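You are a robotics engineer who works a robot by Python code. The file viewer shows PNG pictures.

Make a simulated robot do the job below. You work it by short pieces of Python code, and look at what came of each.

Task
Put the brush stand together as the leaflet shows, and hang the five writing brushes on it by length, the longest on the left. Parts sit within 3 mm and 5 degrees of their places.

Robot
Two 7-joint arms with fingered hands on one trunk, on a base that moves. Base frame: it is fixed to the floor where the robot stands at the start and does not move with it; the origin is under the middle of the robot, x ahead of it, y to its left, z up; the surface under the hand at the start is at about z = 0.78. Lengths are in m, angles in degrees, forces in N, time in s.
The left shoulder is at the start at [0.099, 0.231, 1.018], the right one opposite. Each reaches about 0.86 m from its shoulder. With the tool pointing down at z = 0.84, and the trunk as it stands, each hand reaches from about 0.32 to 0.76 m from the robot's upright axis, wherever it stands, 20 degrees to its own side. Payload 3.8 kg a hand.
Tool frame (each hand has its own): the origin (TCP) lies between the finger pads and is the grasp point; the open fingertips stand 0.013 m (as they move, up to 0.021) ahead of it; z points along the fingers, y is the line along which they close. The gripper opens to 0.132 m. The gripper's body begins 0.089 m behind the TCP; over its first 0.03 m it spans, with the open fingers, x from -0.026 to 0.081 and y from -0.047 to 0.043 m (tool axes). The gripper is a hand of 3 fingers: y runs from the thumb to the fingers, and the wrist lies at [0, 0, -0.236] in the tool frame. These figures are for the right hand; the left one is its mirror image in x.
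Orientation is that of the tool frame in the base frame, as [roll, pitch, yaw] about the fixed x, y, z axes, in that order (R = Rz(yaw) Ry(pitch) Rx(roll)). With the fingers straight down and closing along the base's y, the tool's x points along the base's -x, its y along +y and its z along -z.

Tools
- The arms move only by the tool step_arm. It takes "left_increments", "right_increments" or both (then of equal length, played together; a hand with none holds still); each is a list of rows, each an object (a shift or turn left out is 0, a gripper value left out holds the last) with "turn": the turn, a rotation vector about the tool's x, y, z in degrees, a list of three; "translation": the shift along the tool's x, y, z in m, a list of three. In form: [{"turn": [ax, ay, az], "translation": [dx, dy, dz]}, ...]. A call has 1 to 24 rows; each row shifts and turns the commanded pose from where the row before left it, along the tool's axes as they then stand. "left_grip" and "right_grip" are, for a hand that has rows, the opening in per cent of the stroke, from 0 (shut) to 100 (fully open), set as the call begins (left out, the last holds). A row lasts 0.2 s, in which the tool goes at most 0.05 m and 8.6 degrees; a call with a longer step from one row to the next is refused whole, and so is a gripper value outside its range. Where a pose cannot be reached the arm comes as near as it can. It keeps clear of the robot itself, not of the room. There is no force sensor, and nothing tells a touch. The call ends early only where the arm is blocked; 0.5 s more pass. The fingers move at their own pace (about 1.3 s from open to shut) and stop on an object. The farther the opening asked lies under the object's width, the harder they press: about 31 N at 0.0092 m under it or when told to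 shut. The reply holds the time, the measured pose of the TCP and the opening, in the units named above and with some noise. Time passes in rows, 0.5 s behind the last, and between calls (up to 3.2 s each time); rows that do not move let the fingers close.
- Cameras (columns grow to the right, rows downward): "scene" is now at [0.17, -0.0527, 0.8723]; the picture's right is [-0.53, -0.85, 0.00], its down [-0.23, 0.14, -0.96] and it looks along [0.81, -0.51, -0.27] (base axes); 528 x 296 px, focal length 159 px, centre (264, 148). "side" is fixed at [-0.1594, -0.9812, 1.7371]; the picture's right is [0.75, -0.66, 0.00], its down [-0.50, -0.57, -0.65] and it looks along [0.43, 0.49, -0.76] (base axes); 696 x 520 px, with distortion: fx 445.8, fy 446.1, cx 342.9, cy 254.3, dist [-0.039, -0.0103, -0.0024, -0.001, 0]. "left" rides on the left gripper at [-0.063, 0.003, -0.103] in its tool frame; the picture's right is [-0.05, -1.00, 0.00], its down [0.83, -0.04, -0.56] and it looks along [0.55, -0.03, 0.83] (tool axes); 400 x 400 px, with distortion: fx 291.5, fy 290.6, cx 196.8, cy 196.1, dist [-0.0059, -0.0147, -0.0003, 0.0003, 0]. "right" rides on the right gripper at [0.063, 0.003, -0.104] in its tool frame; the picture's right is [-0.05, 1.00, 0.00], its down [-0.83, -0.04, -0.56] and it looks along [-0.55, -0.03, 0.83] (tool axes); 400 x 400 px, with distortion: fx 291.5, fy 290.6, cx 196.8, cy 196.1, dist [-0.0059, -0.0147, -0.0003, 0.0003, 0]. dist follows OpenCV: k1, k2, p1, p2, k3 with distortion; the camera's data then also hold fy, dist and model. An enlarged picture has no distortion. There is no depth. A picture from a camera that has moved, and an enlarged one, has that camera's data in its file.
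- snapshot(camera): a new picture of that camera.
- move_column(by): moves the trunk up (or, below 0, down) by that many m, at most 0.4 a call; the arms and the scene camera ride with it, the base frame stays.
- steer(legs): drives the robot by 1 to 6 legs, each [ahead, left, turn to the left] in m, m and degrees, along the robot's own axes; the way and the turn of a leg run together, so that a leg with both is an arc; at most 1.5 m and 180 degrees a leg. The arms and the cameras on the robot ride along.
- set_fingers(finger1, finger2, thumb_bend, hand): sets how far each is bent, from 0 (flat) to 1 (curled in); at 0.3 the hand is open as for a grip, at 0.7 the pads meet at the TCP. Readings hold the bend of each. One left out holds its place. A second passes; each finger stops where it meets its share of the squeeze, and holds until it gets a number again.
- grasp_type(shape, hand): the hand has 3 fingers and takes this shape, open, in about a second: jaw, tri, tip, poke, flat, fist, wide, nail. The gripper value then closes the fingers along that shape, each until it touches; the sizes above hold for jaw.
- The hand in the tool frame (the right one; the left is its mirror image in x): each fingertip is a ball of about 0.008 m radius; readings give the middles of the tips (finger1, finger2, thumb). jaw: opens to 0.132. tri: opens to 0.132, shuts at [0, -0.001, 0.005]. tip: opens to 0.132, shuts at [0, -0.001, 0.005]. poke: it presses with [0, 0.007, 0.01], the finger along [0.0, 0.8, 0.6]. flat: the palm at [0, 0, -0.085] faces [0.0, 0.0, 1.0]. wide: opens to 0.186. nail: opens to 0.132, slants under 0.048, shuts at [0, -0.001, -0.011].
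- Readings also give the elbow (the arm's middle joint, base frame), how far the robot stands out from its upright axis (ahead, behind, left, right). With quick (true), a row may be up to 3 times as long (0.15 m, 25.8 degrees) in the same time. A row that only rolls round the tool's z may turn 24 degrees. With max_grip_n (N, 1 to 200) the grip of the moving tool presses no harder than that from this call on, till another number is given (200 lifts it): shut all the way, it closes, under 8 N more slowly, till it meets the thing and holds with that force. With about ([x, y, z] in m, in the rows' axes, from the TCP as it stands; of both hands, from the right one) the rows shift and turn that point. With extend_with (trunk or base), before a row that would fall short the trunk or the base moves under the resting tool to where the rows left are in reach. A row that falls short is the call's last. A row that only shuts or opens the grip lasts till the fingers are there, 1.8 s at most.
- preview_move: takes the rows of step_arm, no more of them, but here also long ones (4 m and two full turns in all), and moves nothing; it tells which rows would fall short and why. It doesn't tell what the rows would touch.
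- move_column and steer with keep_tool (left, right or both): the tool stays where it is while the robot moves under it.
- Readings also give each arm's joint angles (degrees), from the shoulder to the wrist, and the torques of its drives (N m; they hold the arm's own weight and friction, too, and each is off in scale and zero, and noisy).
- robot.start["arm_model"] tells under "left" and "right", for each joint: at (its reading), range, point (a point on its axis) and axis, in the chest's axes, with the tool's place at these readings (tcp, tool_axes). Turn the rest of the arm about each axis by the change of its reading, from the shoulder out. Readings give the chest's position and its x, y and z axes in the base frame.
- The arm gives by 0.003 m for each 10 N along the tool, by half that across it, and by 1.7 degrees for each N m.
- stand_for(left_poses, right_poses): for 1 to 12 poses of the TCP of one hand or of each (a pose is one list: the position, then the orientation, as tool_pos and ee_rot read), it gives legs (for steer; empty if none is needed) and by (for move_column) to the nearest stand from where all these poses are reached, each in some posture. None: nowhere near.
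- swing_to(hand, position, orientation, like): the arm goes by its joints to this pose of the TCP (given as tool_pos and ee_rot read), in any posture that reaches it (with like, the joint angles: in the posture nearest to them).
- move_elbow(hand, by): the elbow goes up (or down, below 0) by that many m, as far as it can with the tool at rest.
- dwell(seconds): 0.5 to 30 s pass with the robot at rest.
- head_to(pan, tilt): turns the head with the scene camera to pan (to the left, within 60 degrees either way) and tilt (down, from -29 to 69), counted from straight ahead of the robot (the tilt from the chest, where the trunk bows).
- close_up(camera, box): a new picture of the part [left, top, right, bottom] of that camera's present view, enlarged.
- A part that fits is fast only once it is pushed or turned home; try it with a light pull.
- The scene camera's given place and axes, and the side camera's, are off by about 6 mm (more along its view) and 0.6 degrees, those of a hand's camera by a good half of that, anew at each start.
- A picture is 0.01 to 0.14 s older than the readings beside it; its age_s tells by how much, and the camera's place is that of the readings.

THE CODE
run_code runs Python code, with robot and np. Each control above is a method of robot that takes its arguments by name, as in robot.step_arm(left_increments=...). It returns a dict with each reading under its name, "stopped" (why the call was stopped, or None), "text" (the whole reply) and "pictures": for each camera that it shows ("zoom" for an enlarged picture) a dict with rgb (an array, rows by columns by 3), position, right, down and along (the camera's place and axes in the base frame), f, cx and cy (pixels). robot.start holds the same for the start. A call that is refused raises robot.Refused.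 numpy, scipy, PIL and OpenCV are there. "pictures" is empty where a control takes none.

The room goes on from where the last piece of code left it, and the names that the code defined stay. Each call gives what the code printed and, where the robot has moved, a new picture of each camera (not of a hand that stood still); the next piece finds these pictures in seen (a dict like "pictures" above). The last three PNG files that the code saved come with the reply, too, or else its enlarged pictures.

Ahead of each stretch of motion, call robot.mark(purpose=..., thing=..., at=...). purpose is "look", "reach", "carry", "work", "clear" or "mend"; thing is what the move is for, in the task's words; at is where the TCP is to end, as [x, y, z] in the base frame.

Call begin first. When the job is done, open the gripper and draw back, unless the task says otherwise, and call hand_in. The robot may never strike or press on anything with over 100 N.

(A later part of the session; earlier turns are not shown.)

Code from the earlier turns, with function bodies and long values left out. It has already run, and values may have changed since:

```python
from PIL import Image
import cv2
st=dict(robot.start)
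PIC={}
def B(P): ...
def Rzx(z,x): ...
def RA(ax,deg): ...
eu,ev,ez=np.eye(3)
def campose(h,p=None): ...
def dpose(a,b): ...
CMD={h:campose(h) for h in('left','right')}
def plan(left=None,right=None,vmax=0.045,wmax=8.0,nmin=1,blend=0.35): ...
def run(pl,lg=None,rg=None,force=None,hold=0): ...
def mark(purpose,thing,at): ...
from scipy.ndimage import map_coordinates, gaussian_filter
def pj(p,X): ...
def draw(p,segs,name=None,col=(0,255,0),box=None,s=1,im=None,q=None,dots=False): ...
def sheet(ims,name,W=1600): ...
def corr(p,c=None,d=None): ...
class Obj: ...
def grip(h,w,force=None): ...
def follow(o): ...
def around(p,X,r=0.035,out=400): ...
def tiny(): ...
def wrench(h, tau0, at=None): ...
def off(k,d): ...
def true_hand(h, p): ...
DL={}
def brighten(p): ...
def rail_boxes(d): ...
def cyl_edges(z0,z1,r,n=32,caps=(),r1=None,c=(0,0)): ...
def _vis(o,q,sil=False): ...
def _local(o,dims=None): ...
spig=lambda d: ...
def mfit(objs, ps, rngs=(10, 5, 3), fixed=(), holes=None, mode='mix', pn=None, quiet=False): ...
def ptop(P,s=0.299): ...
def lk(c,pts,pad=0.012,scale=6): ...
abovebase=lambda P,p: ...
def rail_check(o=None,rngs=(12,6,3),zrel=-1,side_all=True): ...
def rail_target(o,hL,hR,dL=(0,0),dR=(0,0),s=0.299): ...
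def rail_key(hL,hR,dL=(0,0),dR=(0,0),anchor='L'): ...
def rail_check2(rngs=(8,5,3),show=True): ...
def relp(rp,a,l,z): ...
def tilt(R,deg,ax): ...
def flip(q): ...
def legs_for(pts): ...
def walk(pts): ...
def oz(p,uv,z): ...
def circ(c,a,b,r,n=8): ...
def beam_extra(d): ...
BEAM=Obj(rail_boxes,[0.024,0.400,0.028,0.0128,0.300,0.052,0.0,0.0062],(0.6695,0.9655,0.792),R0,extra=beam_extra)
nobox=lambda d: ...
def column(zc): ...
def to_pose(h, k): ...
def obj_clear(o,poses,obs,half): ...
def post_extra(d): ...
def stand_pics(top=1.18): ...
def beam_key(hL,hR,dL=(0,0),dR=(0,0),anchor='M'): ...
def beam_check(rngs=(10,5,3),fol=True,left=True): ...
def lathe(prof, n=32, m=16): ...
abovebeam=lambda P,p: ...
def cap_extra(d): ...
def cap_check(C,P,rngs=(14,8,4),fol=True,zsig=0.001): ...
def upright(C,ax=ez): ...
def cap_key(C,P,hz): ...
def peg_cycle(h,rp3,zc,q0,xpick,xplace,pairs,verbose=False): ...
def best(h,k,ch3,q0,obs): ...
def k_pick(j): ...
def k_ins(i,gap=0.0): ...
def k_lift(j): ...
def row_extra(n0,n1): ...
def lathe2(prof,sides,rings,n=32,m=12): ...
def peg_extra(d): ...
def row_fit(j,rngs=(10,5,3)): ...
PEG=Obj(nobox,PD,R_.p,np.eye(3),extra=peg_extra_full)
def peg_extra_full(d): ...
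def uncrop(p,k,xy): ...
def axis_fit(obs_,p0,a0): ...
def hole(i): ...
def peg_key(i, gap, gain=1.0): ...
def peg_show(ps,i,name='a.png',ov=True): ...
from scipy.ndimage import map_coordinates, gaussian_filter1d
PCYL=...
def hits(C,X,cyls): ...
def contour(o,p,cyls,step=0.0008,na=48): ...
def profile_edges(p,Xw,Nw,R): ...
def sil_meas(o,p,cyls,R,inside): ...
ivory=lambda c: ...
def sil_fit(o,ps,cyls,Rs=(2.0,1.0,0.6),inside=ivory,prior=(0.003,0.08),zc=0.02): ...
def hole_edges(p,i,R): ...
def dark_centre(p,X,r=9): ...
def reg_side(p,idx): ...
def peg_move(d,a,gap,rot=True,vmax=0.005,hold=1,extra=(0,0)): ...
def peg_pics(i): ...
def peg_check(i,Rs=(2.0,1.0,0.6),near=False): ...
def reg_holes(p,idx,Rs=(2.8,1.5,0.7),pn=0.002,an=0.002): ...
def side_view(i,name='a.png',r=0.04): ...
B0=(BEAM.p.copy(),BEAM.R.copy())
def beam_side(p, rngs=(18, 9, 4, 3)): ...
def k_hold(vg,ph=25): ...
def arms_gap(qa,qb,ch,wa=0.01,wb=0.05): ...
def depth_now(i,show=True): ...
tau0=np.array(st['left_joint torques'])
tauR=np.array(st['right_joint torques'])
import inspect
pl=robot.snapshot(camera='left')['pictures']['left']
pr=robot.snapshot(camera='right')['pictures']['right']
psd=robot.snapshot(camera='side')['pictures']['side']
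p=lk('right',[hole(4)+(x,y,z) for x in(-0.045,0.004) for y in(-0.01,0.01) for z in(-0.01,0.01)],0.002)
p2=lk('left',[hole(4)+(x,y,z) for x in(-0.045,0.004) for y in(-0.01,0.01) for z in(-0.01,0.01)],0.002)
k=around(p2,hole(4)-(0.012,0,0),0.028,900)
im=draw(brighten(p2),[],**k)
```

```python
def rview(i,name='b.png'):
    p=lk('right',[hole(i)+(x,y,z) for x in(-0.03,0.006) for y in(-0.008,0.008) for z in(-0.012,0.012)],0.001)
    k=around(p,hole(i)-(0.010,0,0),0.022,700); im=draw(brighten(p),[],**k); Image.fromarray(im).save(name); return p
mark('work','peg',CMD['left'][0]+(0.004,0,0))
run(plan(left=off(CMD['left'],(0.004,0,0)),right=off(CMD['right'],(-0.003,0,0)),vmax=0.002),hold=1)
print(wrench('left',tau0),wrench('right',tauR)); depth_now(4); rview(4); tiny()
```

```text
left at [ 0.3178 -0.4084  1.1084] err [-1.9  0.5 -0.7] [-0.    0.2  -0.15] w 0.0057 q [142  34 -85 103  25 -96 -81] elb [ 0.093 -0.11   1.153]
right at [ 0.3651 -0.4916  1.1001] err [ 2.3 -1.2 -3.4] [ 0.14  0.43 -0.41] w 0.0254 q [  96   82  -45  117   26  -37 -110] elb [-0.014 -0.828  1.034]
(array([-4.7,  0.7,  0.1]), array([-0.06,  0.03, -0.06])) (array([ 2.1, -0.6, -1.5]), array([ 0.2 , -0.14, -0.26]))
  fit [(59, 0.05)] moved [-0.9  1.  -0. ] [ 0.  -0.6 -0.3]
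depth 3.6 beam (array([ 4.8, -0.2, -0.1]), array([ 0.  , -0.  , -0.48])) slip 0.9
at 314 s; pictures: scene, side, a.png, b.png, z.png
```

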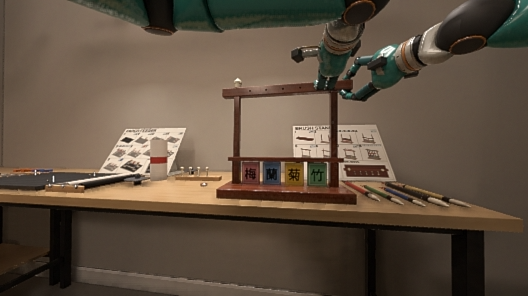

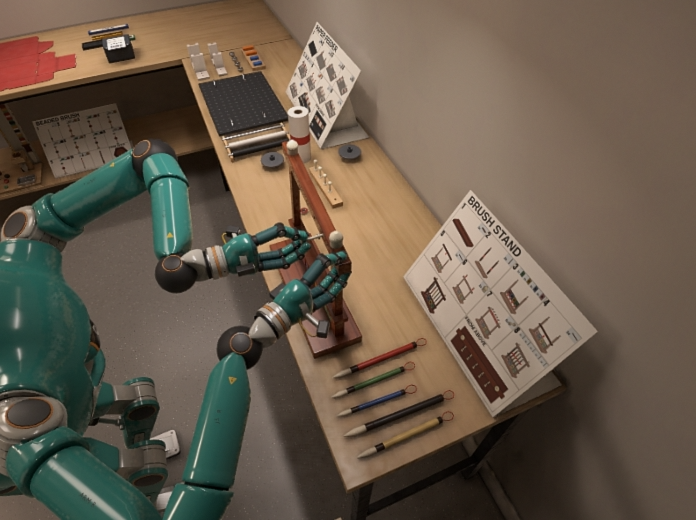

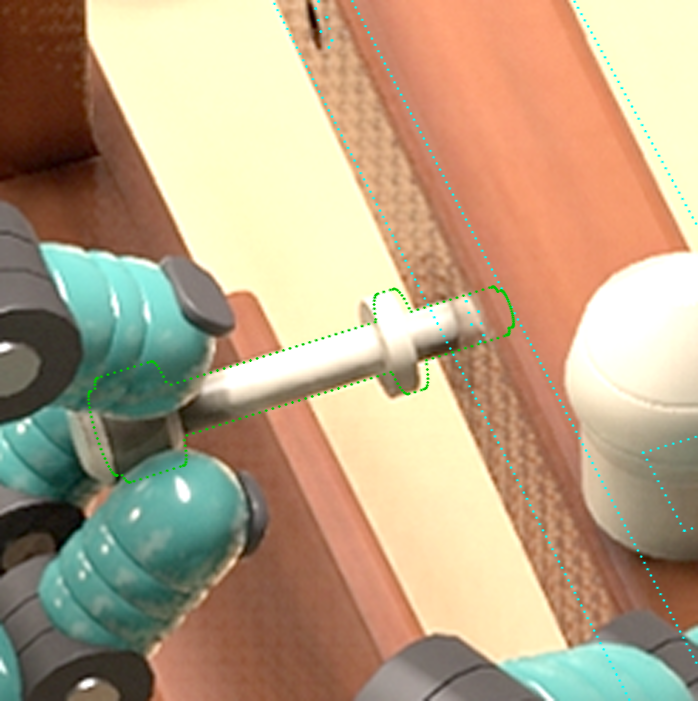

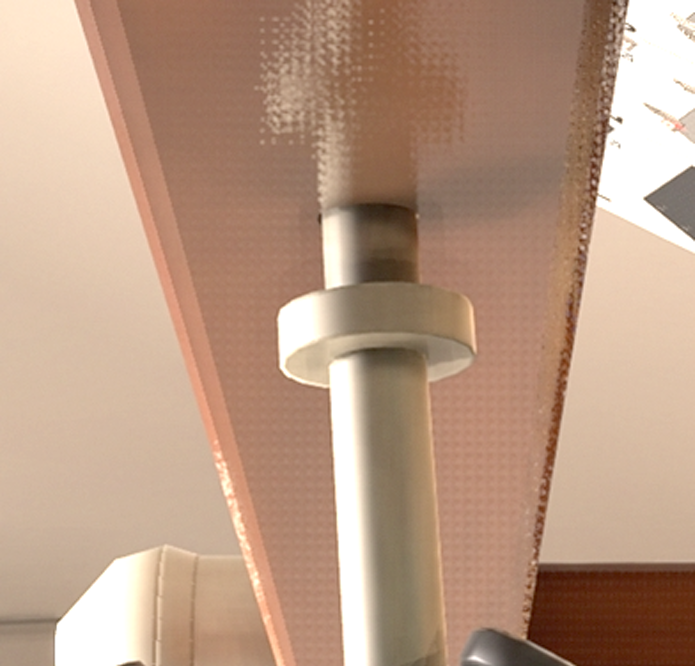

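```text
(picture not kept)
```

```python
mark('work','peg',CMD['left'][0]+(0.005,0,0))
run(plan(left=off(CMD['left'],(0.005,0,0)),right=off(CMD['right'],(-0.002,0,0)),vmax=0.002),hold=1)
print(wrench('left',tau0),wrench('right',tauR),st['left_fingertips']); side_view(4); rview(4); tiny()
```

```text
left at [ 0.3231 -0.4081  1.1084] err [-1.6  0.8 -0.6] [ 0.13  0.26 -0.01] w 0.0066 q [142  34 -85 101  24 -95 -81] elb [ 0.092 -0.117  1.153]
right at [ 0.3623 -0.49    1.1041] err [1.4 0.4 0.6] [ 0.1   0.08 -0.12] w 0.0257 q [  96   82  -45  118   26  -37 -110] elb [-0.018 -0.827  1.037]
(array([ 1.2, -0.4,  0. ]), array([-0.02, -0.07,  0.05])) (array([-1.7, -0.4, -3.2]), array([ 0.07, -0.13, -0.14])) [[-0.0117, 0.0087, 0.0044], [0.0116, 0.0093, 0.0055], [-0.0005, -0.0084, 0.0038]]
at 316 s; pictures: scene, left, side, a.png, b.png, z.png
```

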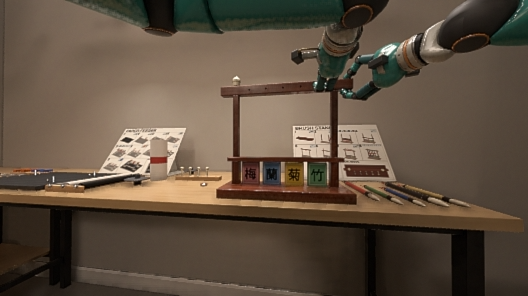

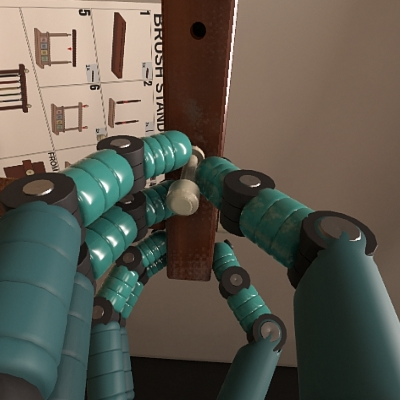

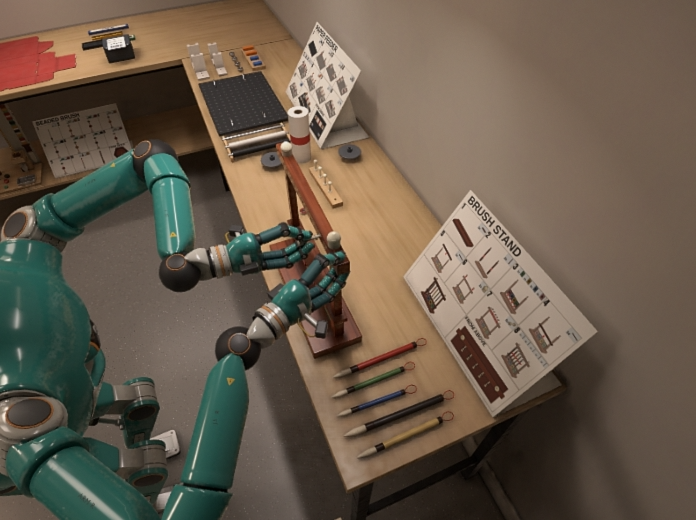

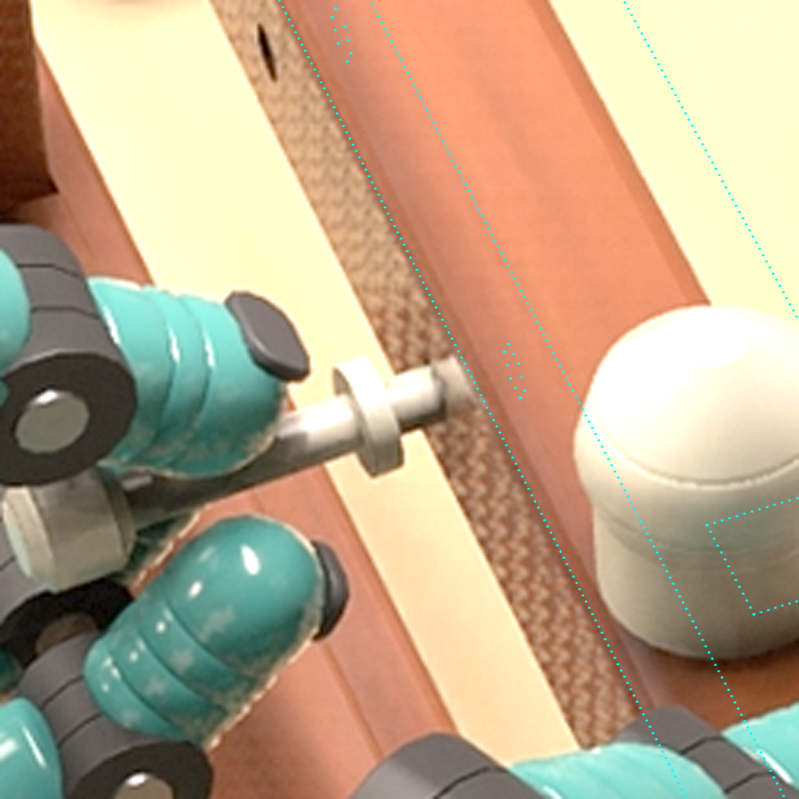

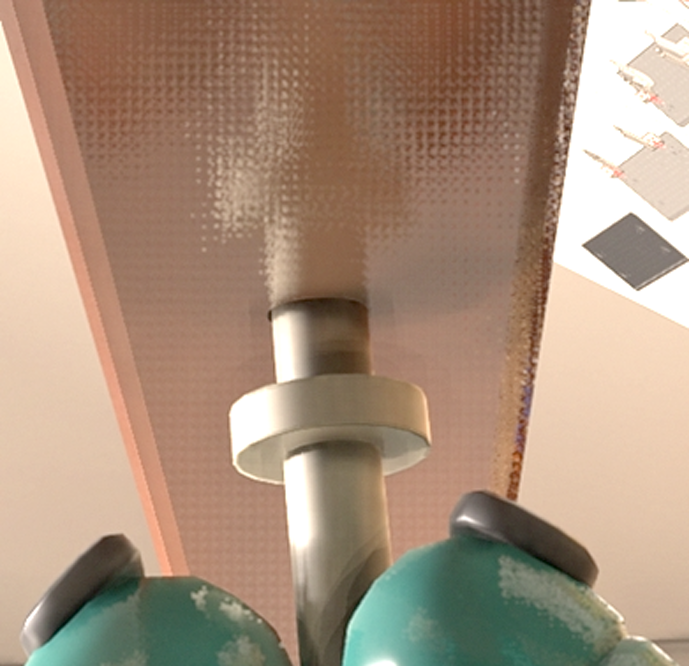

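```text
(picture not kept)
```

```python
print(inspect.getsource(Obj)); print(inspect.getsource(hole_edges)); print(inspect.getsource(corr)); print(DL)
BEAM.p,BEAM.R=B0[0].copy(),B0[1].copy()
p=lk('side',[(0.36,-0.09,1.16),(0.38,-0.52,1.16),(0.30,-0.11,1.08),(0.30,-0.50,1.08)],0.005)
for i in range(4):
    uv=dark_centre(p,hole(i),r=22); e=pj(p,hole(i)+eu*0.001)-pj(p,hole(i)); print(i,None if uv is None else ((uv-pj(p,hole(i)))@e/(e@e),uv-pj(p,hole(i))))
Image.fromarray(BEAM.show(brighten(p),col=(0,255,255))).save('a.png')
```

```text
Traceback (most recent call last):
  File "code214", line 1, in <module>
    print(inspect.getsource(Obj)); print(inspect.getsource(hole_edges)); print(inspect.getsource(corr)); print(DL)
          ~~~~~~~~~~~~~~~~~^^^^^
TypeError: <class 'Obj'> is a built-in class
at 316 s; pictures: none, as the robot has not moved
```

```python
print(DL)
BEAM.p,BEAM.R=B0[0].copy(),B0[1].copy()
p=lk('side',[(0.36,-0.09,1.16),(0.38,-0.52,1.16),(0.30,-0.11,1.08),(0.30,-0.50,1.08)],0.005)
for i in range(4):
    uv=dark_centre(p,hole(i),r=22); e=pj(p,hole(i)+eu*0.001)-pj(p,hole(i)); print(i,None if uv is None else ((uv-pj(p,hole(i)))@e/(e@e),uv-pj(p,hole(i))))
Image.fromarray(BEAM.show(brighten(p),col=(0,255,255))).save('a.png')
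```

```text
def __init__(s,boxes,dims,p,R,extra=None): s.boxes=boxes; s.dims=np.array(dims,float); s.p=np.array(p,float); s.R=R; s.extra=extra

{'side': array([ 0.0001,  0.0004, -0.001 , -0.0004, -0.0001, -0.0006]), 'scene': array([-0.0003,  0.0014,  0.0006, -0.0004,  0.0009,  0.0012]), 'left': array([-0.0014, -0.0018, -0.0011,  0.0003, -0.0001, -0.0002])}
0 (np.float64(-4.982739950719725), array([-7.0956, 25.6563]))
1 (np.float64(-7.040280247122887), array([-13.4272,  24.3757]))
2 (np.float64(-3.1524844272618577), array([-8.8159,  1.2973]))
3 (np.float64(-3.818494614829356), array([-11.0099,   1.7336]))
at 316 s; pictures: a.png
```

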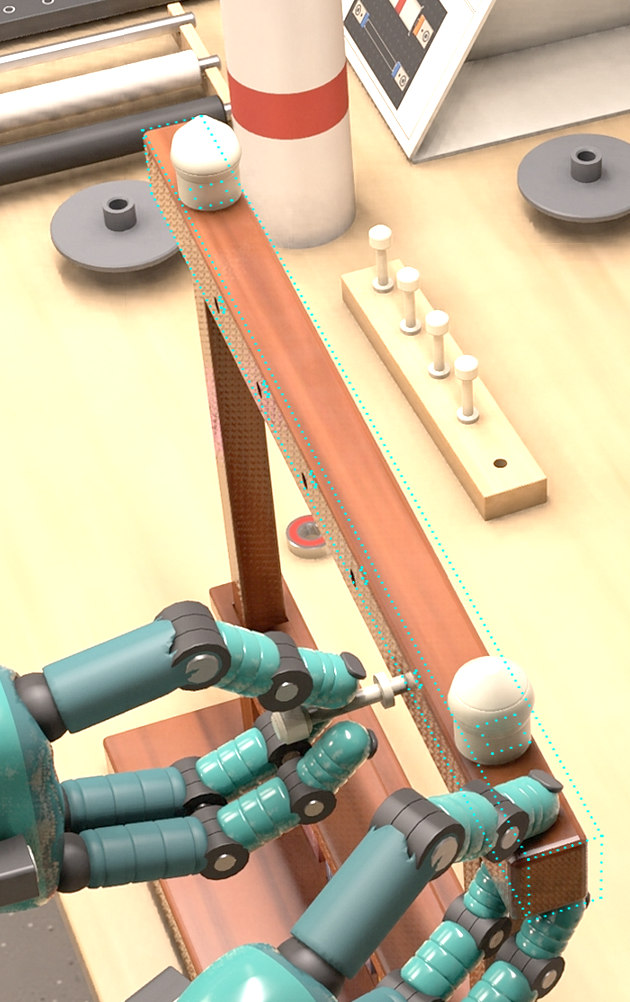

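```python
BEAM.p=B0[0]+(-0.0025,0,0); BEAM.R=RA(ez,-0.9)@B0[1]
BEAM.fit([p],rngs=(6,4,3),prior=((0.01,0.0003,0.0003),(0.0005,0.0005,0.02)),sil=False,mode='mix')
print(hole(4))
PEG.R=Rzx(-BEAM.R[:,0],ev); PEG.p=hole(4)-BEAM.R[:,0]*0.0065
box=[PEG.p+(x,y,z) for x in(-.042,.01) for y in(-.012,.012) for z in(-0.02,0.02)]
pa=lk('left',box,0.003); pb=lk('side',box,0.01)
M=sil_fit(PEG,[pa,pb],PCYL,Rs=(3,2,1,0.6))
def peg_show(ps,rs,name='a.png',extra=None,c=None):
    ims=[]
    for p,r in zip(ps,rs):
        k=around(p,PEG.p+PEG.R[:,2]*0.018 if c is None else c,r,700); im=draw(brighten(p),[],**k); l,t=max(int(k['box'][0]),0),max(int(k['box'][1]),0); f=lambda uv:tuple(int(v*16) for v in((uv-(l,t)+.5)*k['s']-.5))
        for uv in pj(p,contour(PEG,p,PCYL)[0]@PEG.R.T+PEG.p): cv2.circle(im,f(uv),14,(0,200,0),-1,cv2.LINE_AA,4)
        if extra is not None:
            for X,rr in extra:
                sc=rr*p['f']/((B(X)-p['position'])@p['along'])*k['s']; cv2.circle(im,f(pj(p,X)),int(sc*16),(255,0,0),1,cv2.LINE_AA,4)
        ims.append(im)
    sheet(ims,name,1450)
tr=true_hand('left',pa); tips=[(tr[0]+tr[1]@np.array(t),0.008) for t in st['left_fingertips']]
peg_show([pa,pb],(0.03,0.036),extra=tips)
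print('head top',PEG.p+PEG.R[:,2]*0.0371,'in hand',((PEG.p+PEG.R[:,2]*0.0371-tr[0])@tr[1]*1000).round(1),'axis',PEG.R[:,2], 'gap',((hole(4)-PEG.p)@BEAM.R*1000).round(1))
```

```text
p [ 0.367  -0.3041  1.1039] moved [-0.5 -0.1 -0.1] [-0.  -0.   0.2] n,med [(145, 1.08)] 
[ 0.3543 -0.408   1.1042]
  fit [(62, 0.06), (60, 0.12)] moved [-1.4 -0.5 -0.2] [ 0.1 -0.9 -2.3]
head top [ 0.3093 -0.4089  1.1025] in hand [  2.8   5.  -13.6] axis [-0.9991 -0.0087 -0.0422] gap [7.9 0.5 0.2]
at 316 s; pictures: a.png
```

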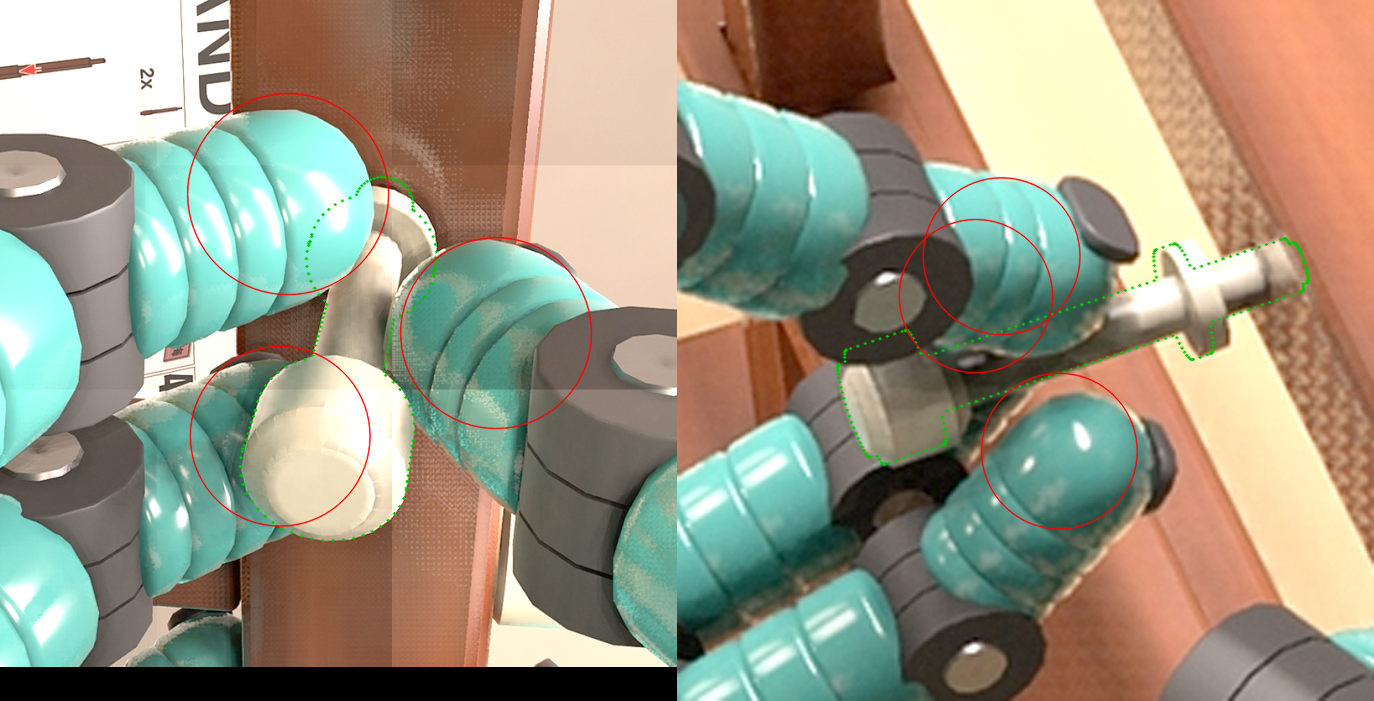

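```python
print(PEG.rel[0]*1000, np.degrees(PEG.rel[1][:,2]))
c=CMD['left']; print(c[0],c[1])
k1=off(c,(-0.031,0,0)); k2=off(c,(-0.031,0,-0.014))
mark('reach','peg',k2[0])
grip('left',0.022,force=30)
run(plan(left=k1,vmax=0.016))
run(plan(left=k2,vmax=0.01),lg=0.0,hold=1)
print(st['left_fingertips']); tau0=np.array(st['left_joint torques'])
box=[PEG.p+(x,y,z) for x in(-.055,.01) for y in(-.012,.012) for z in(-0.02,0.02)]
pa=lk('left',box,0.003); pb=lk('side',box,0.01); pc=lk('right',box,0.002)
tr=true_hand('left',pa); tips=[(tr[0]+tr[1]@np.array(t),0.008) for t in st['left_fingertips']]
peg_show([pa,pb,pc],(0.03,0.036,0.036),extra=tips,c=PEG.p+PEG.R[:,2]*0.028); tiny()
```

```text
[ 1.6544  1.7439 37.3805] [  0.2307   2.4946 -57.241 ]
[ 0.3247 -0.4089  1.109 ] [[ 0.0008 -0.0393  0.9992]
 [-1.     -0.0001  0.0008]
 [ 0.0001 -0.9992 -0.0393]]
left at [ 0.3231 -0.4082  1.1084] err [-1.5  0.7 -0.6] [ 0.14  0.26 -0.02] w 0.0204 q [142  34 -85 101  24 -95 -81] elb [ 0.092 -0.117  1.153]
   tips [[-0.0118, 0.0191, 0.0053], [0.0116, 0.0192, 0.0043], [-0.0003, -0.0196, 0.0055]]
left at [ 0.2927 -0.4084  1.1085] err [-1.   0.5 -0.5] [ 0.05  0.16 -0.03] w 0.0205 q [ 143   34  -84  107   26 -101  -80] elb [ 0.09  -0.112  1.155]
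left at [ 0.2937 -0.4081  1.0957] err [0.1 0.8 0.7] [ 0.03  0.18 -0.09] w 0.0 q [ 142   34  -86  107   25 -101  -78] elb [ 0.09  -0.115  1.151]
[[-0.0116, 0.0006, 0.0023], [0.0116, -0.0001, 0.0032], [-0.0002, 0.0001, -0.0004]]
at 319 s; pictures: scene, left, side, a.png, z.png
```

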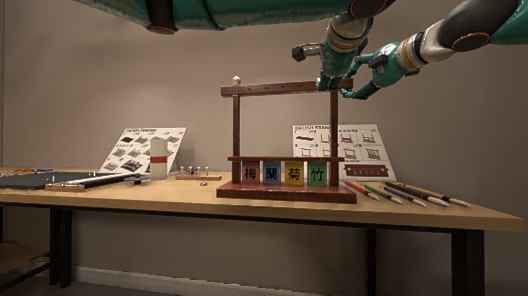

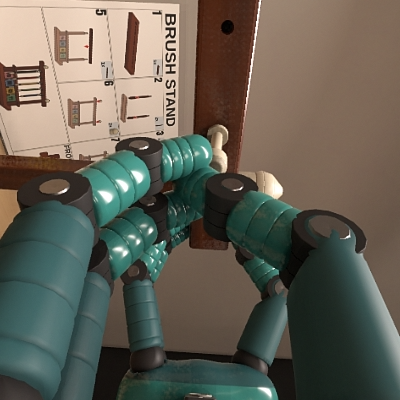

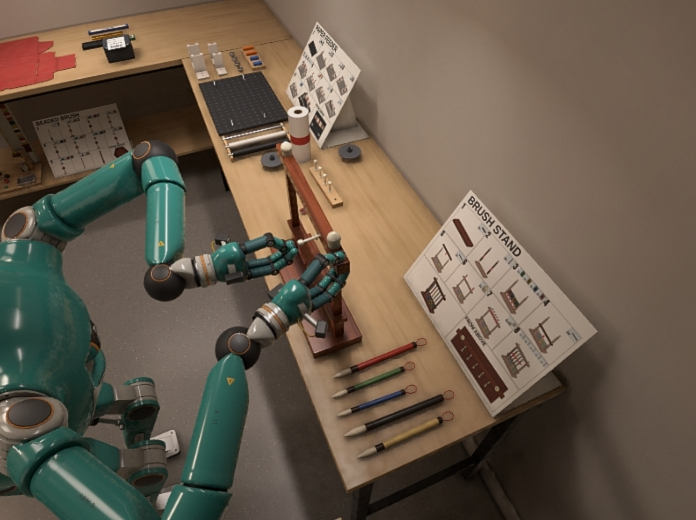

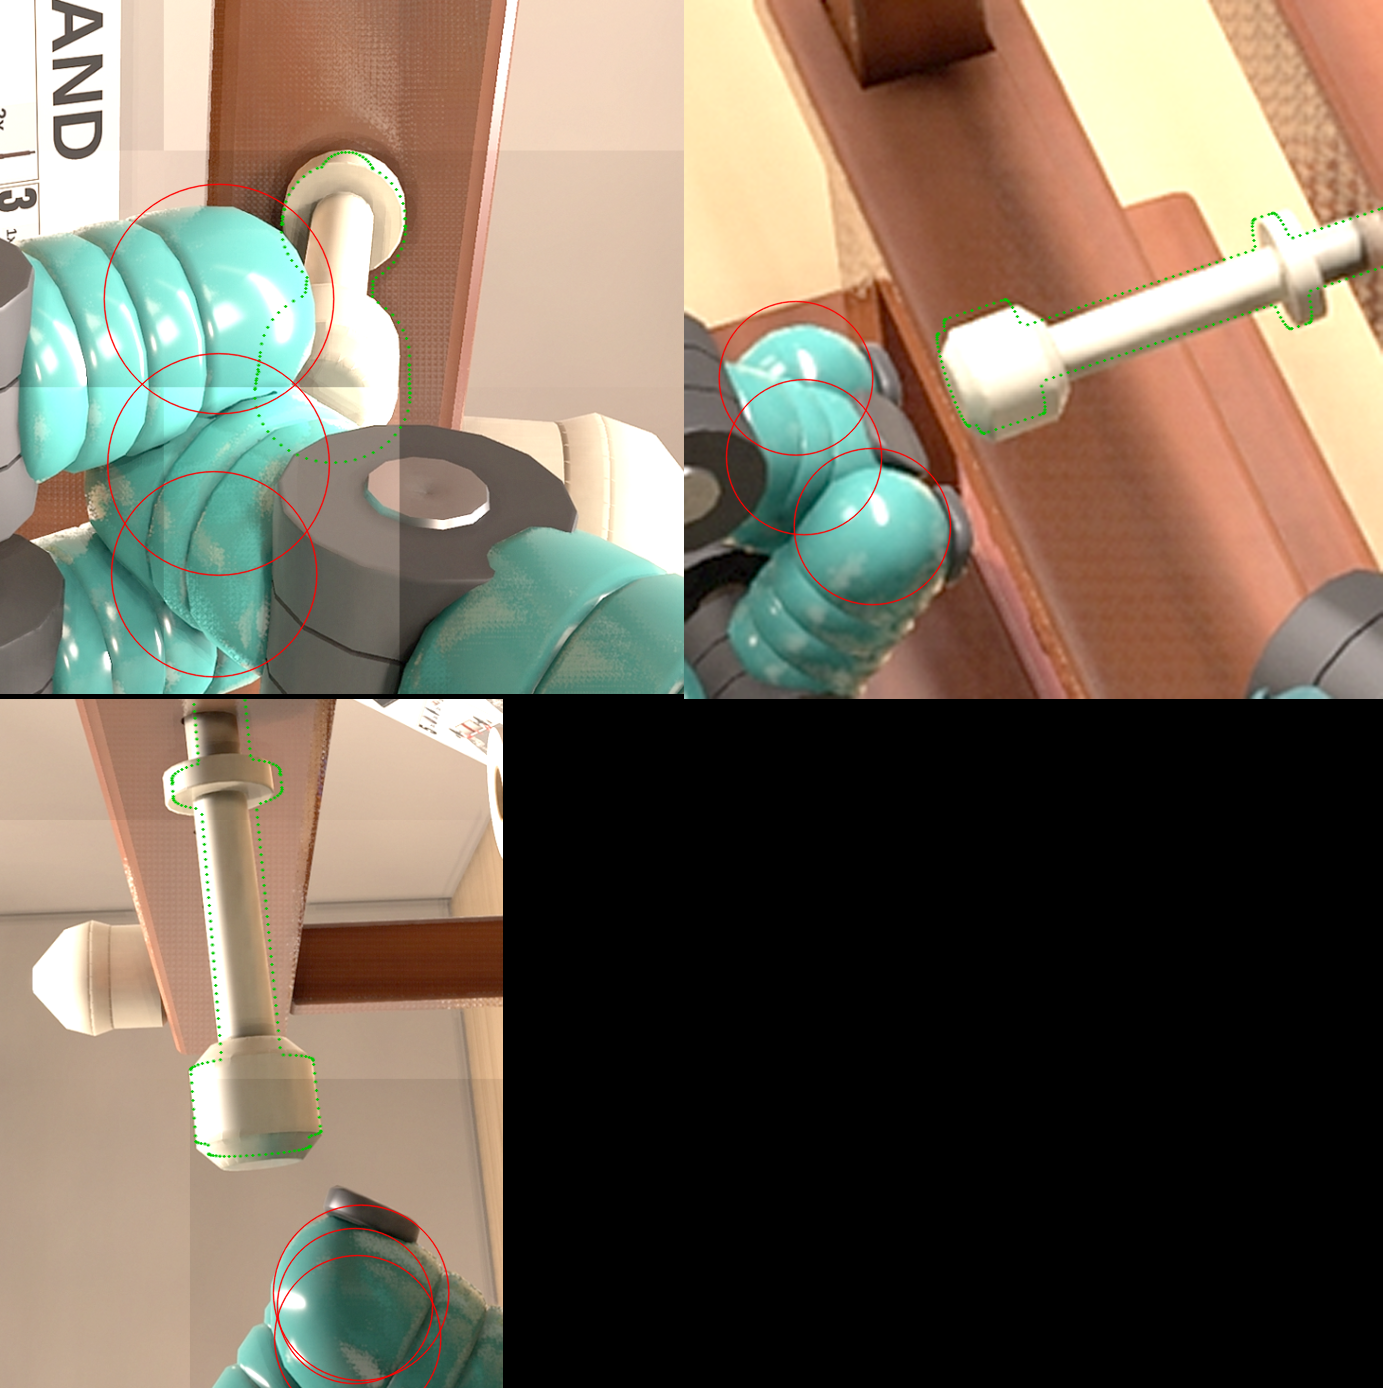

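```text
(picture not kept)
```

```python
c=CMD['left']; k1=off(c,(0.002,0,0.0085)); k2=off(c,(0.017,0,0.0085))
mark('work','peg',k2[0])
run(plan(left=[k1,k2],vmax=0.005,blend=0.2),hold=1)
print(wrench('left',tau0),wrench('right',tauR),st['left_fingertips'])
def rv(i,name='a.png'):
    box=[hole(i)+(x,y,z) for x in(-.065,.012) for y in(-.012,.012) for z in(-0.016,0.016)]
    pb=lk('side',box,0.01); pc=lk('right',box,0.002)
    sheet([BEAM.show(brighten(pb),col=(0,255,255),**around(pb,hole(i)-(0.022,0,0),0.042,800)),draw(brighten(pc),[],**around(pc,hole(i)-(0.022,0,0),0.04,800))],name,1650); return pb,pc
rv(4); tiny()
```

```text
left at [ 0.3061 -0.4096  1.1048] err [-4.5 -0.7  1.3] [ 0.14  0.22 -0.2 ] w 0.0 q [143  34 -85 105  25 -98 -80] elb [ 0.089 -0.114  1.154]
(array([-12.7,   1.8,  -0.5]), array([-0.05, -0.18, -0.1 ])) (array([ 8.9, -1.3, -3. ]), array([-0.03,  0.2 ,  0.17])) [[-0.0116, 0.0006, 0.0023], [0.0116, -0.0001, 0.0032], [0.0001, 0.0024, -0.0012]]
at 321 s; pictures: scene, left, side, a.png, z.png
```

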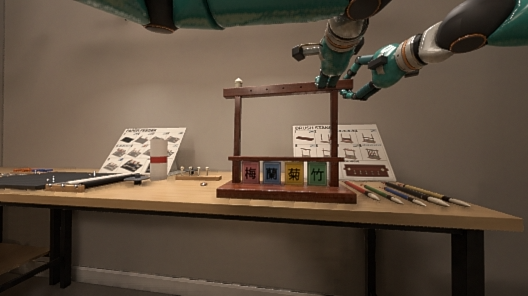

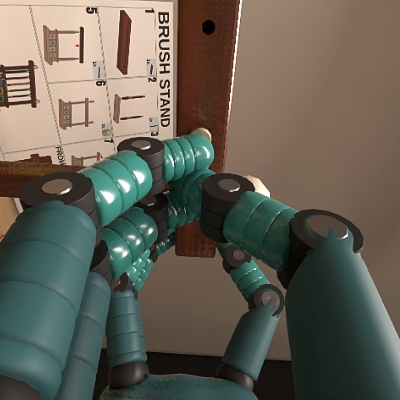

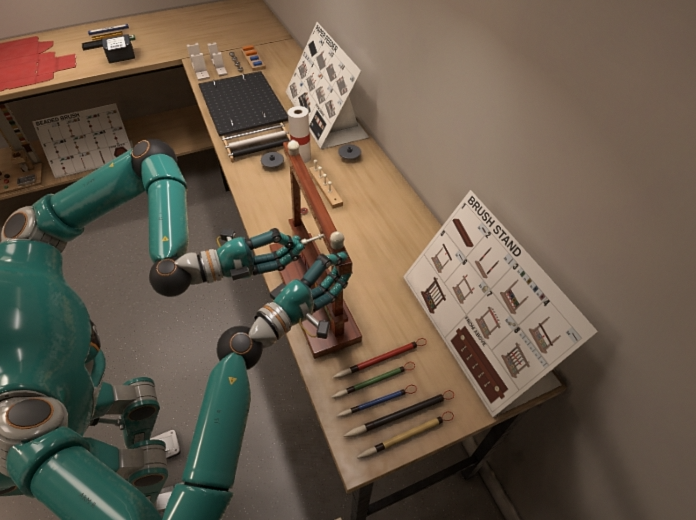

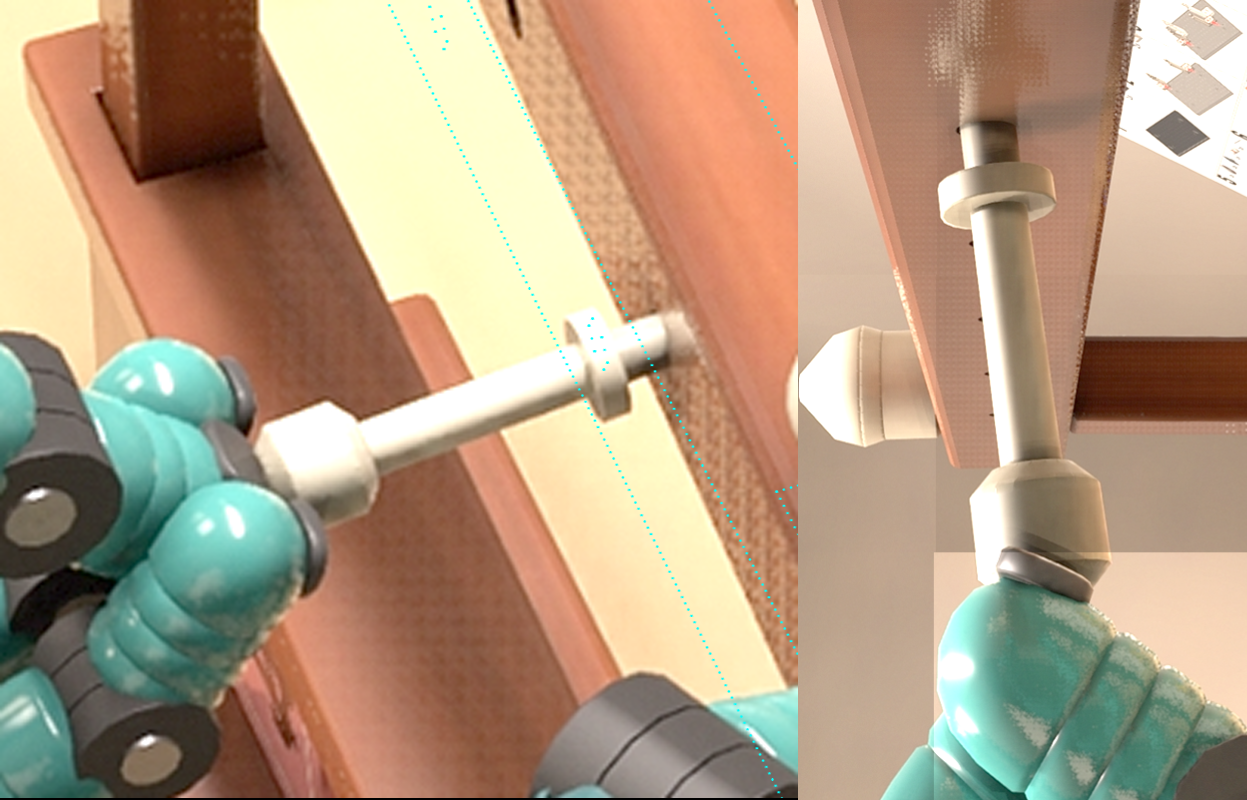

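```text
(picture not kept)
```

```python
p=lk('side',[(0.36,-0.09,1.16),(0.38,-0.52,1.16),(0.30,-0.11,1.08),(0.30,-0.50,1.08)],0.005)
BEAM.p=B0[0]+(0.0045,0,0); BEAM.R=RA(ez,0.0)@B0[1]
for i in range(4):
    uv=dark_centre(p,hole(i),r=10); e=pj(p,hole(i)+eu*0.001)-pj(p,hole(i)); print(i,None if uv is None else ((uv-pj(p,hole(i)))@e/(e@e),uv-pj(p,hole(i))))
BEAM.fit([p],rngs=(6,4,3),prior=((0.01,0.0003,0.0003),(0.0005,0.0005,0.02)),sil=False,mode='mix')
Image.fromarray(BEAM.show(brighten(p),col=(0,255,255))).save('b.png')
PEG.p=PEG.p+(0.0085,0,0)
box=[PEG.p+(x,y,z) for x in(-.045,.012) for y in(-.012,.012) for z in(-0.016,0.016)]
pb=lk('side',box,0.01); pc=lk('right',box,0.002)
PCYL=[(-0.012,-0.0112,0.0022),(-0.0112,0,0.0029),(0,0.0028,0.006),(0.0028,0.0275,0.003),(0.0275,0.0290,0.0048),(0.0290,0.0359,0.0062),(0.0359,0.0374,0.005)]
PC2=[(-0.004,0,0.0029)]+PCYL[2:]
M=sil_fit(PEG,[pb,pc],PC2,Rs=(3,2,1,0.6))
peg_show([pb,pc],(0.036,0.036))
print(PEG.p,np.degrees(PEG.R[:,2]),hole(4),np.degrees(BEAM.R[:,0]))
```

```text
0 (np.float64(2.729119899237183), array([8.7467, 5.2766]))
1 None
2 (np.float64(2.733179317709716), array([ 7.735 , -0.7184]))
3 (np.float64(0.3147454970853492), array([1.3844, 1.557 ]))
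p [ 0.3755 -0.304   1.104 ] moved [1.1 0.  0. ] [-0.    0.   -0.36] n,med [(112, 1.42)] 
  fit [(97, 0.07), (84, 0.07)] moved [-1.2 -1.9 -0.1] [ 0.1 -0.8 -2. ]
[ 0.3537 -0.4105  1.104 ] [-57.1129  -1.2633  -4.3963] [ 0.3635 -0.408   1.1043] [57.2957 -0.0146  0.0964]
at 321 s; pictures: b.png, a.png
```

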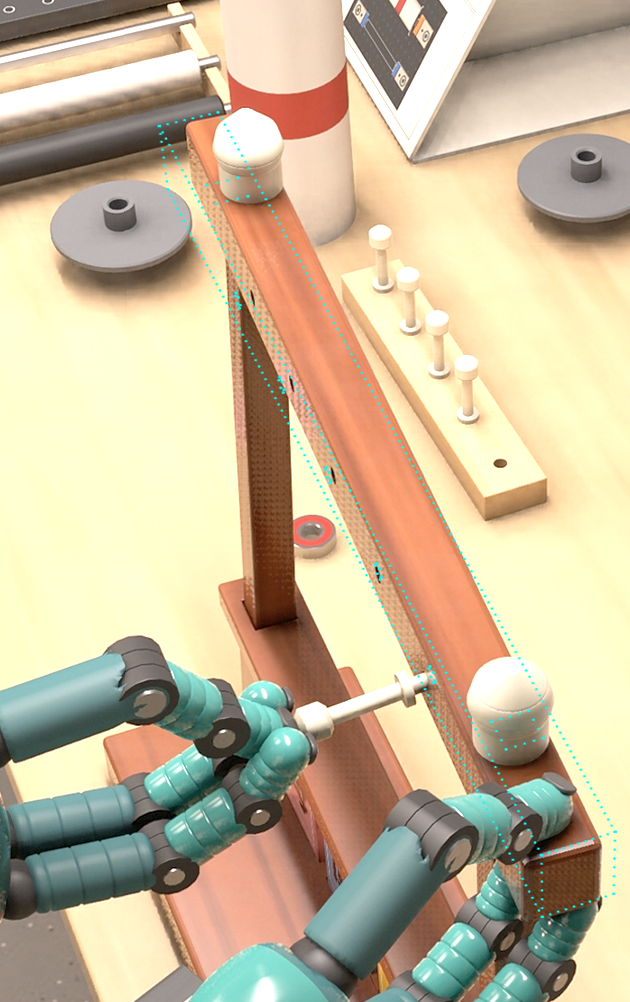

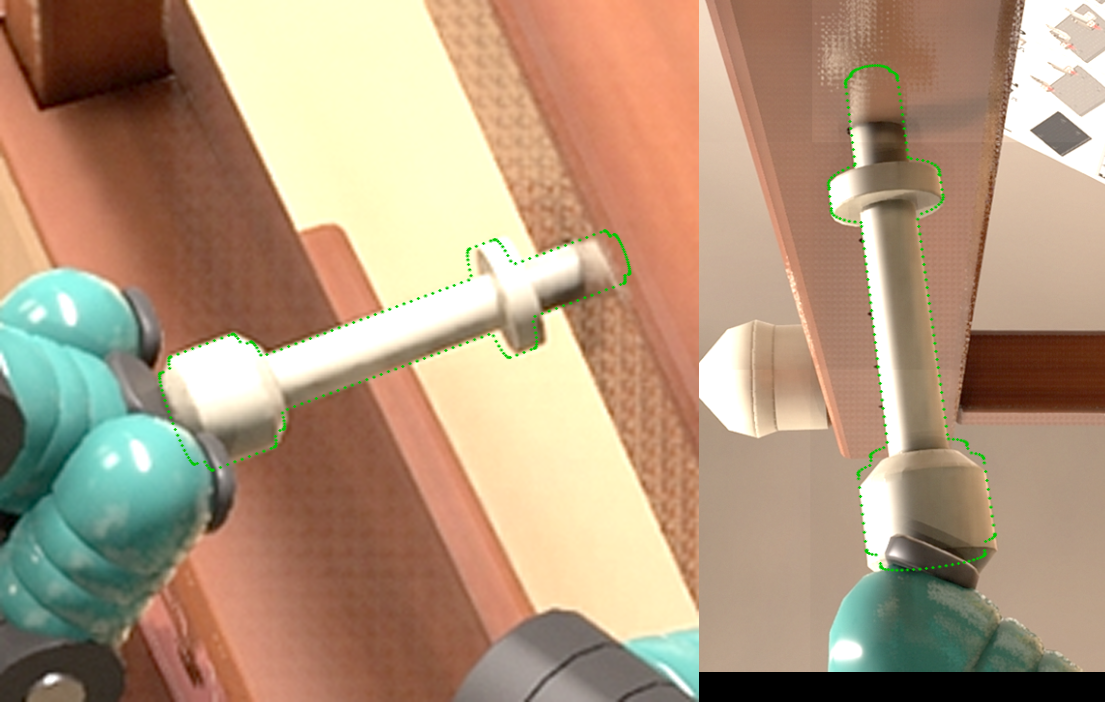

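```python
k1=off(CMD['left'],(-0.006,0.002,0.003))
mark('work','peg',k1[0])
run(plan(left=k1,vmax=0.003),hold=1)
print(wrench('left',tau0),wrench('right',tauR),st['left_fingertips'])
def beam_holes(idx=(0,1,2,3),show='b.png'):
    # pose of the beam (lean and yaw) from the dark holes in the side picture
    p=lk('side',[(0.36,-0.09,1.16),(0.39,-0.52,1.16),(0.30,-0.11,1.08),(0.30,-0.50,1.08)],0.005); best=None
    im=p['rgb'][...,0].astype(float); dk=gaussian_filter(im,(5,4))-gaussian_filter(im,(3,0.9))
    def pose(a,b):
        Rl=RA(ev,np.degrees(a/0.324)); piv=np.array([0.419 if a>0 else 0.298,-0.304,0.78]); return piv+Rl@(B0[0]-piv),RA(ez,b)@Rl@B0[1]
    for a in np.arange(-0.008,0.018,0.00025):
        for b in np.arange(-3.5,2.5,0.1):
            pp,R=pose(a,b); uv=pj(p,np.array([pp+R@np.array([-0.012,0.052*(2-i),0]) for i in idx])); s=map_coordinates(dk,[uv[:,1],uv[:,0]],order=1).sum()
            if best is None or s>best[0]: best=(s,a,b)
    BEAM.p,BEAM.R=pose(*best[1:]); print('beam back %.1f mm, yaw %.1f, score %.0f'%(best[1]*1000,best[2],best[0]))
    if show: Image.fromarray(BEAM.show(brighten(p),col=(0,255,255))).save(show)
    return p
from scipy.ndimage import gaussian_filter
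beam_holes(); rv(4); tiny()
```

```text
left at [ 0.3033 -0.4068  1.108 ] err [-1.4  0.1  1.4] [ 0.05  0.18 -0.12] w 0.0 q [143  34 -85 105  26 -99 -80] elb [ 0.089 -0.109  1.156]
(array([-5.1,  1.3, -0.3]), array([ 0.02,  0.01, -0.25])) (array([ 4.8,  1.1, -2.4]), array([-0.02,  0.19, -0.12])) [[-0.0128, 0.0001, 0.0018], [0.012, -0.0011, 0.0025], [0.0001, 0.0024, -0.0012]]
beam back 5.0 mm, yaw -2.7, score 205
at 322 s; pictures: scene, left, side, b.png, a.png, z.png
```

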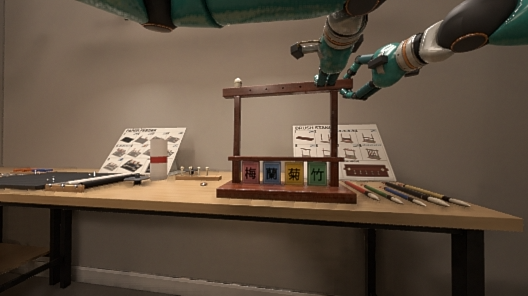

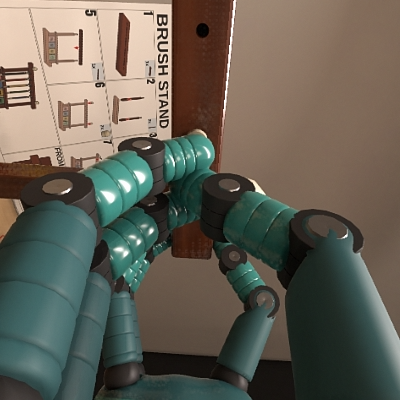

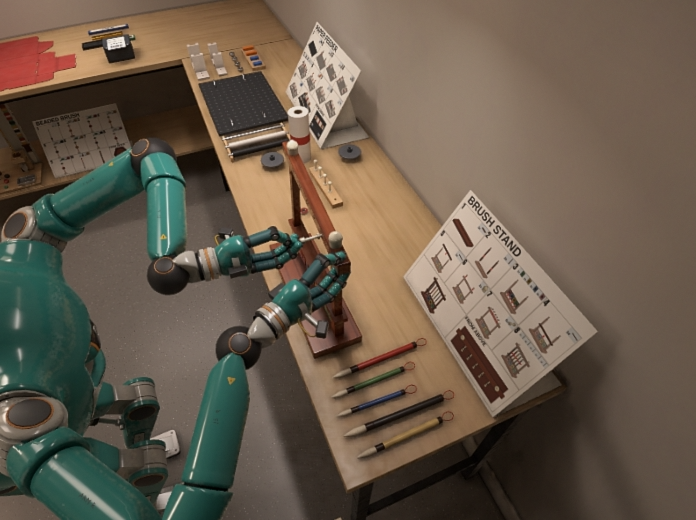

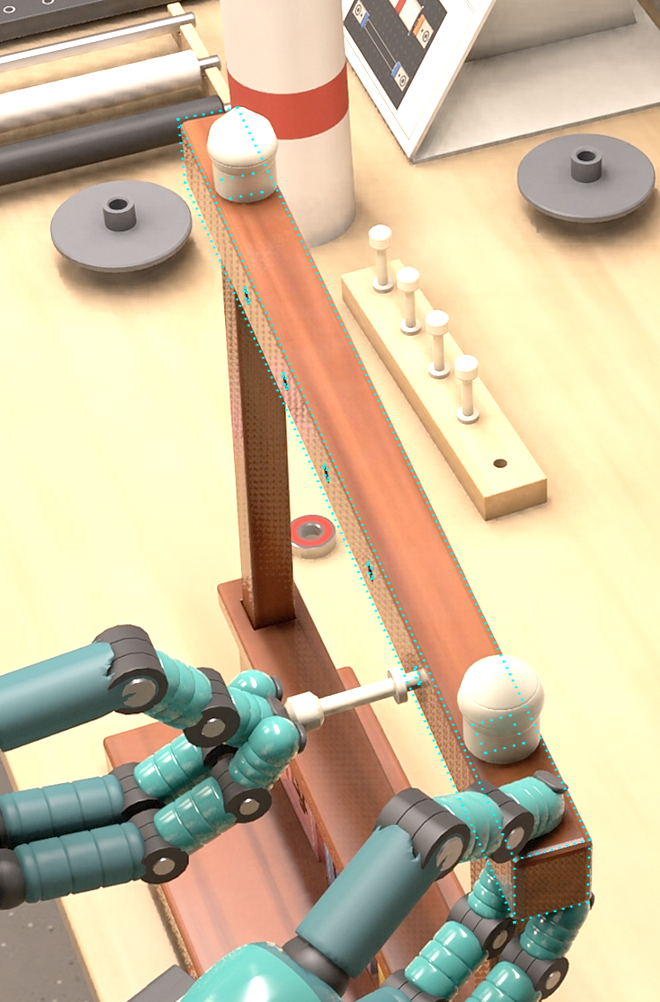

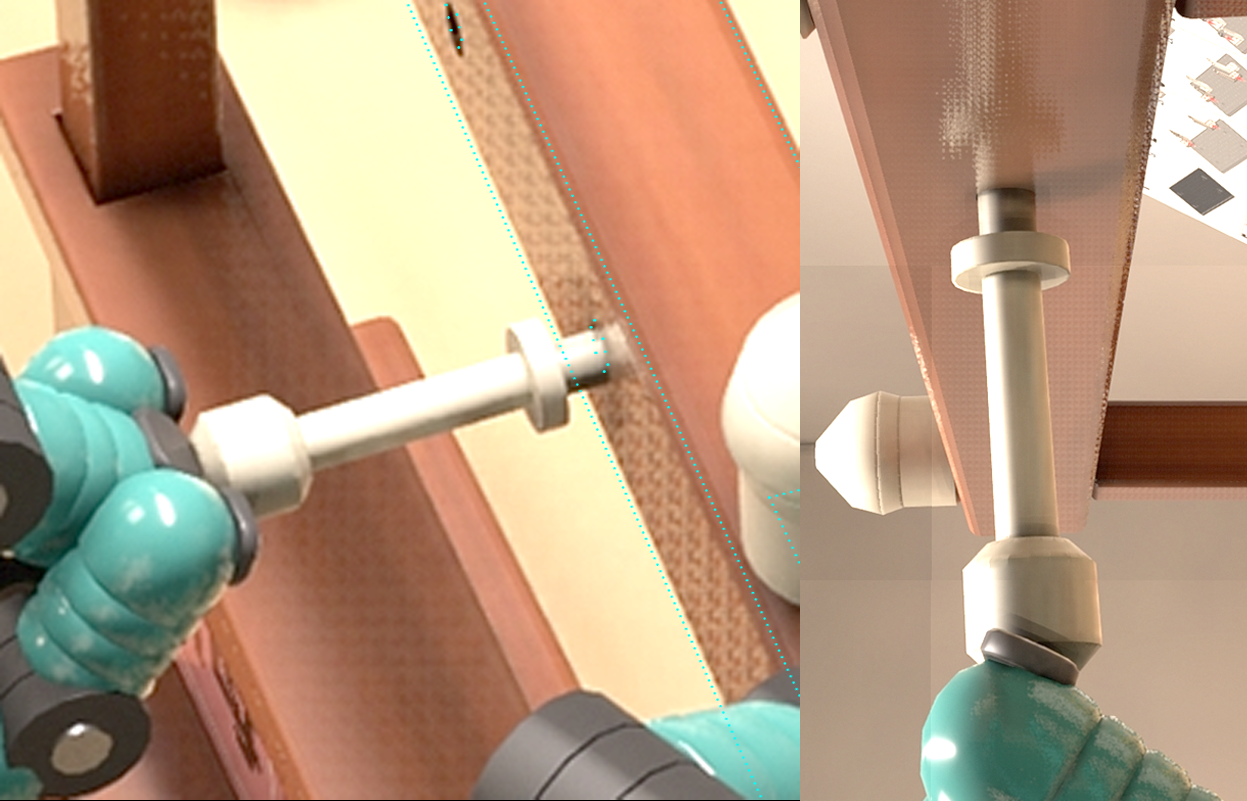

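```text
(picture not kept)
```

```python
print(list(PIC.keys()))
def Z(cam,box): return robot.close_up(camera=cam,box=box)['pictures']['zoom']['rgb']
a=Z('side',[440,320,530,420]); b=Z('side',[420,290,536,377])
Image.fromarray(cv2.resize(a,None,fx=2,fy=2,interpolation=cv2.INTER_CUBIC)).save('a.png'); 
c=Z('left',[0,0,200,200]); d=Z('scene',[290,120,380,170])
sheet([cv2.resize(c,None,fx=2,fy=2,interpolation=cv2.INTER_CUBIC),cv2.resize(d,None,fx=1.5,fy=1.5,interpolation=cv2.INTER_CUBIC)],'b.png',1650)
```

```text
['S0', 'C0', 'L0', 'R0', 'C1', 'S1', 'R1', 'L1', 'S2', 'C2', 'L2', 'R2', 'S3', 'L3', 'S4', 'L4', 'L3b', 'S5', 'L5', 'L6', 'C3', 'R3', 'S6', 'le7', 'sc7', 'ri7', 'si7', 'tleft', 'tscene', 'tright', 'C4', 'S7', 'le8', 'sc8', 'si8', 'le9', 'sc9', 'si9', 'tside', 'Lp', 'Sp', 'leh', 'rih', 'sch', 'sih', 'sct', 'rit', 'let', 'Sb', 'sit', 'tr', 'Sr', 'Lr', 'Ct', 'St', 'Rt', 'cur_scene', 'cur_side', 'cur_left', 'br0_right', 'br0_left', 'br0_side', 'br0_scene', 'leafX', 'beam_sc0', 'cap_sc0', 'cap_r0', 'beam_sd0', 'beam_l1', 'cap_r1', 'beam_l2', 'cap_r2', 'beam_l3', 'cap_r3', 'beam_sc3', 'cap_sc3', 'cap1_l1', 'cap1_l2', 'cap1_l3', 'cur_right', 'peg_l1', 'peg_l']
at 322 s; pictures: a.png, b.png
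```

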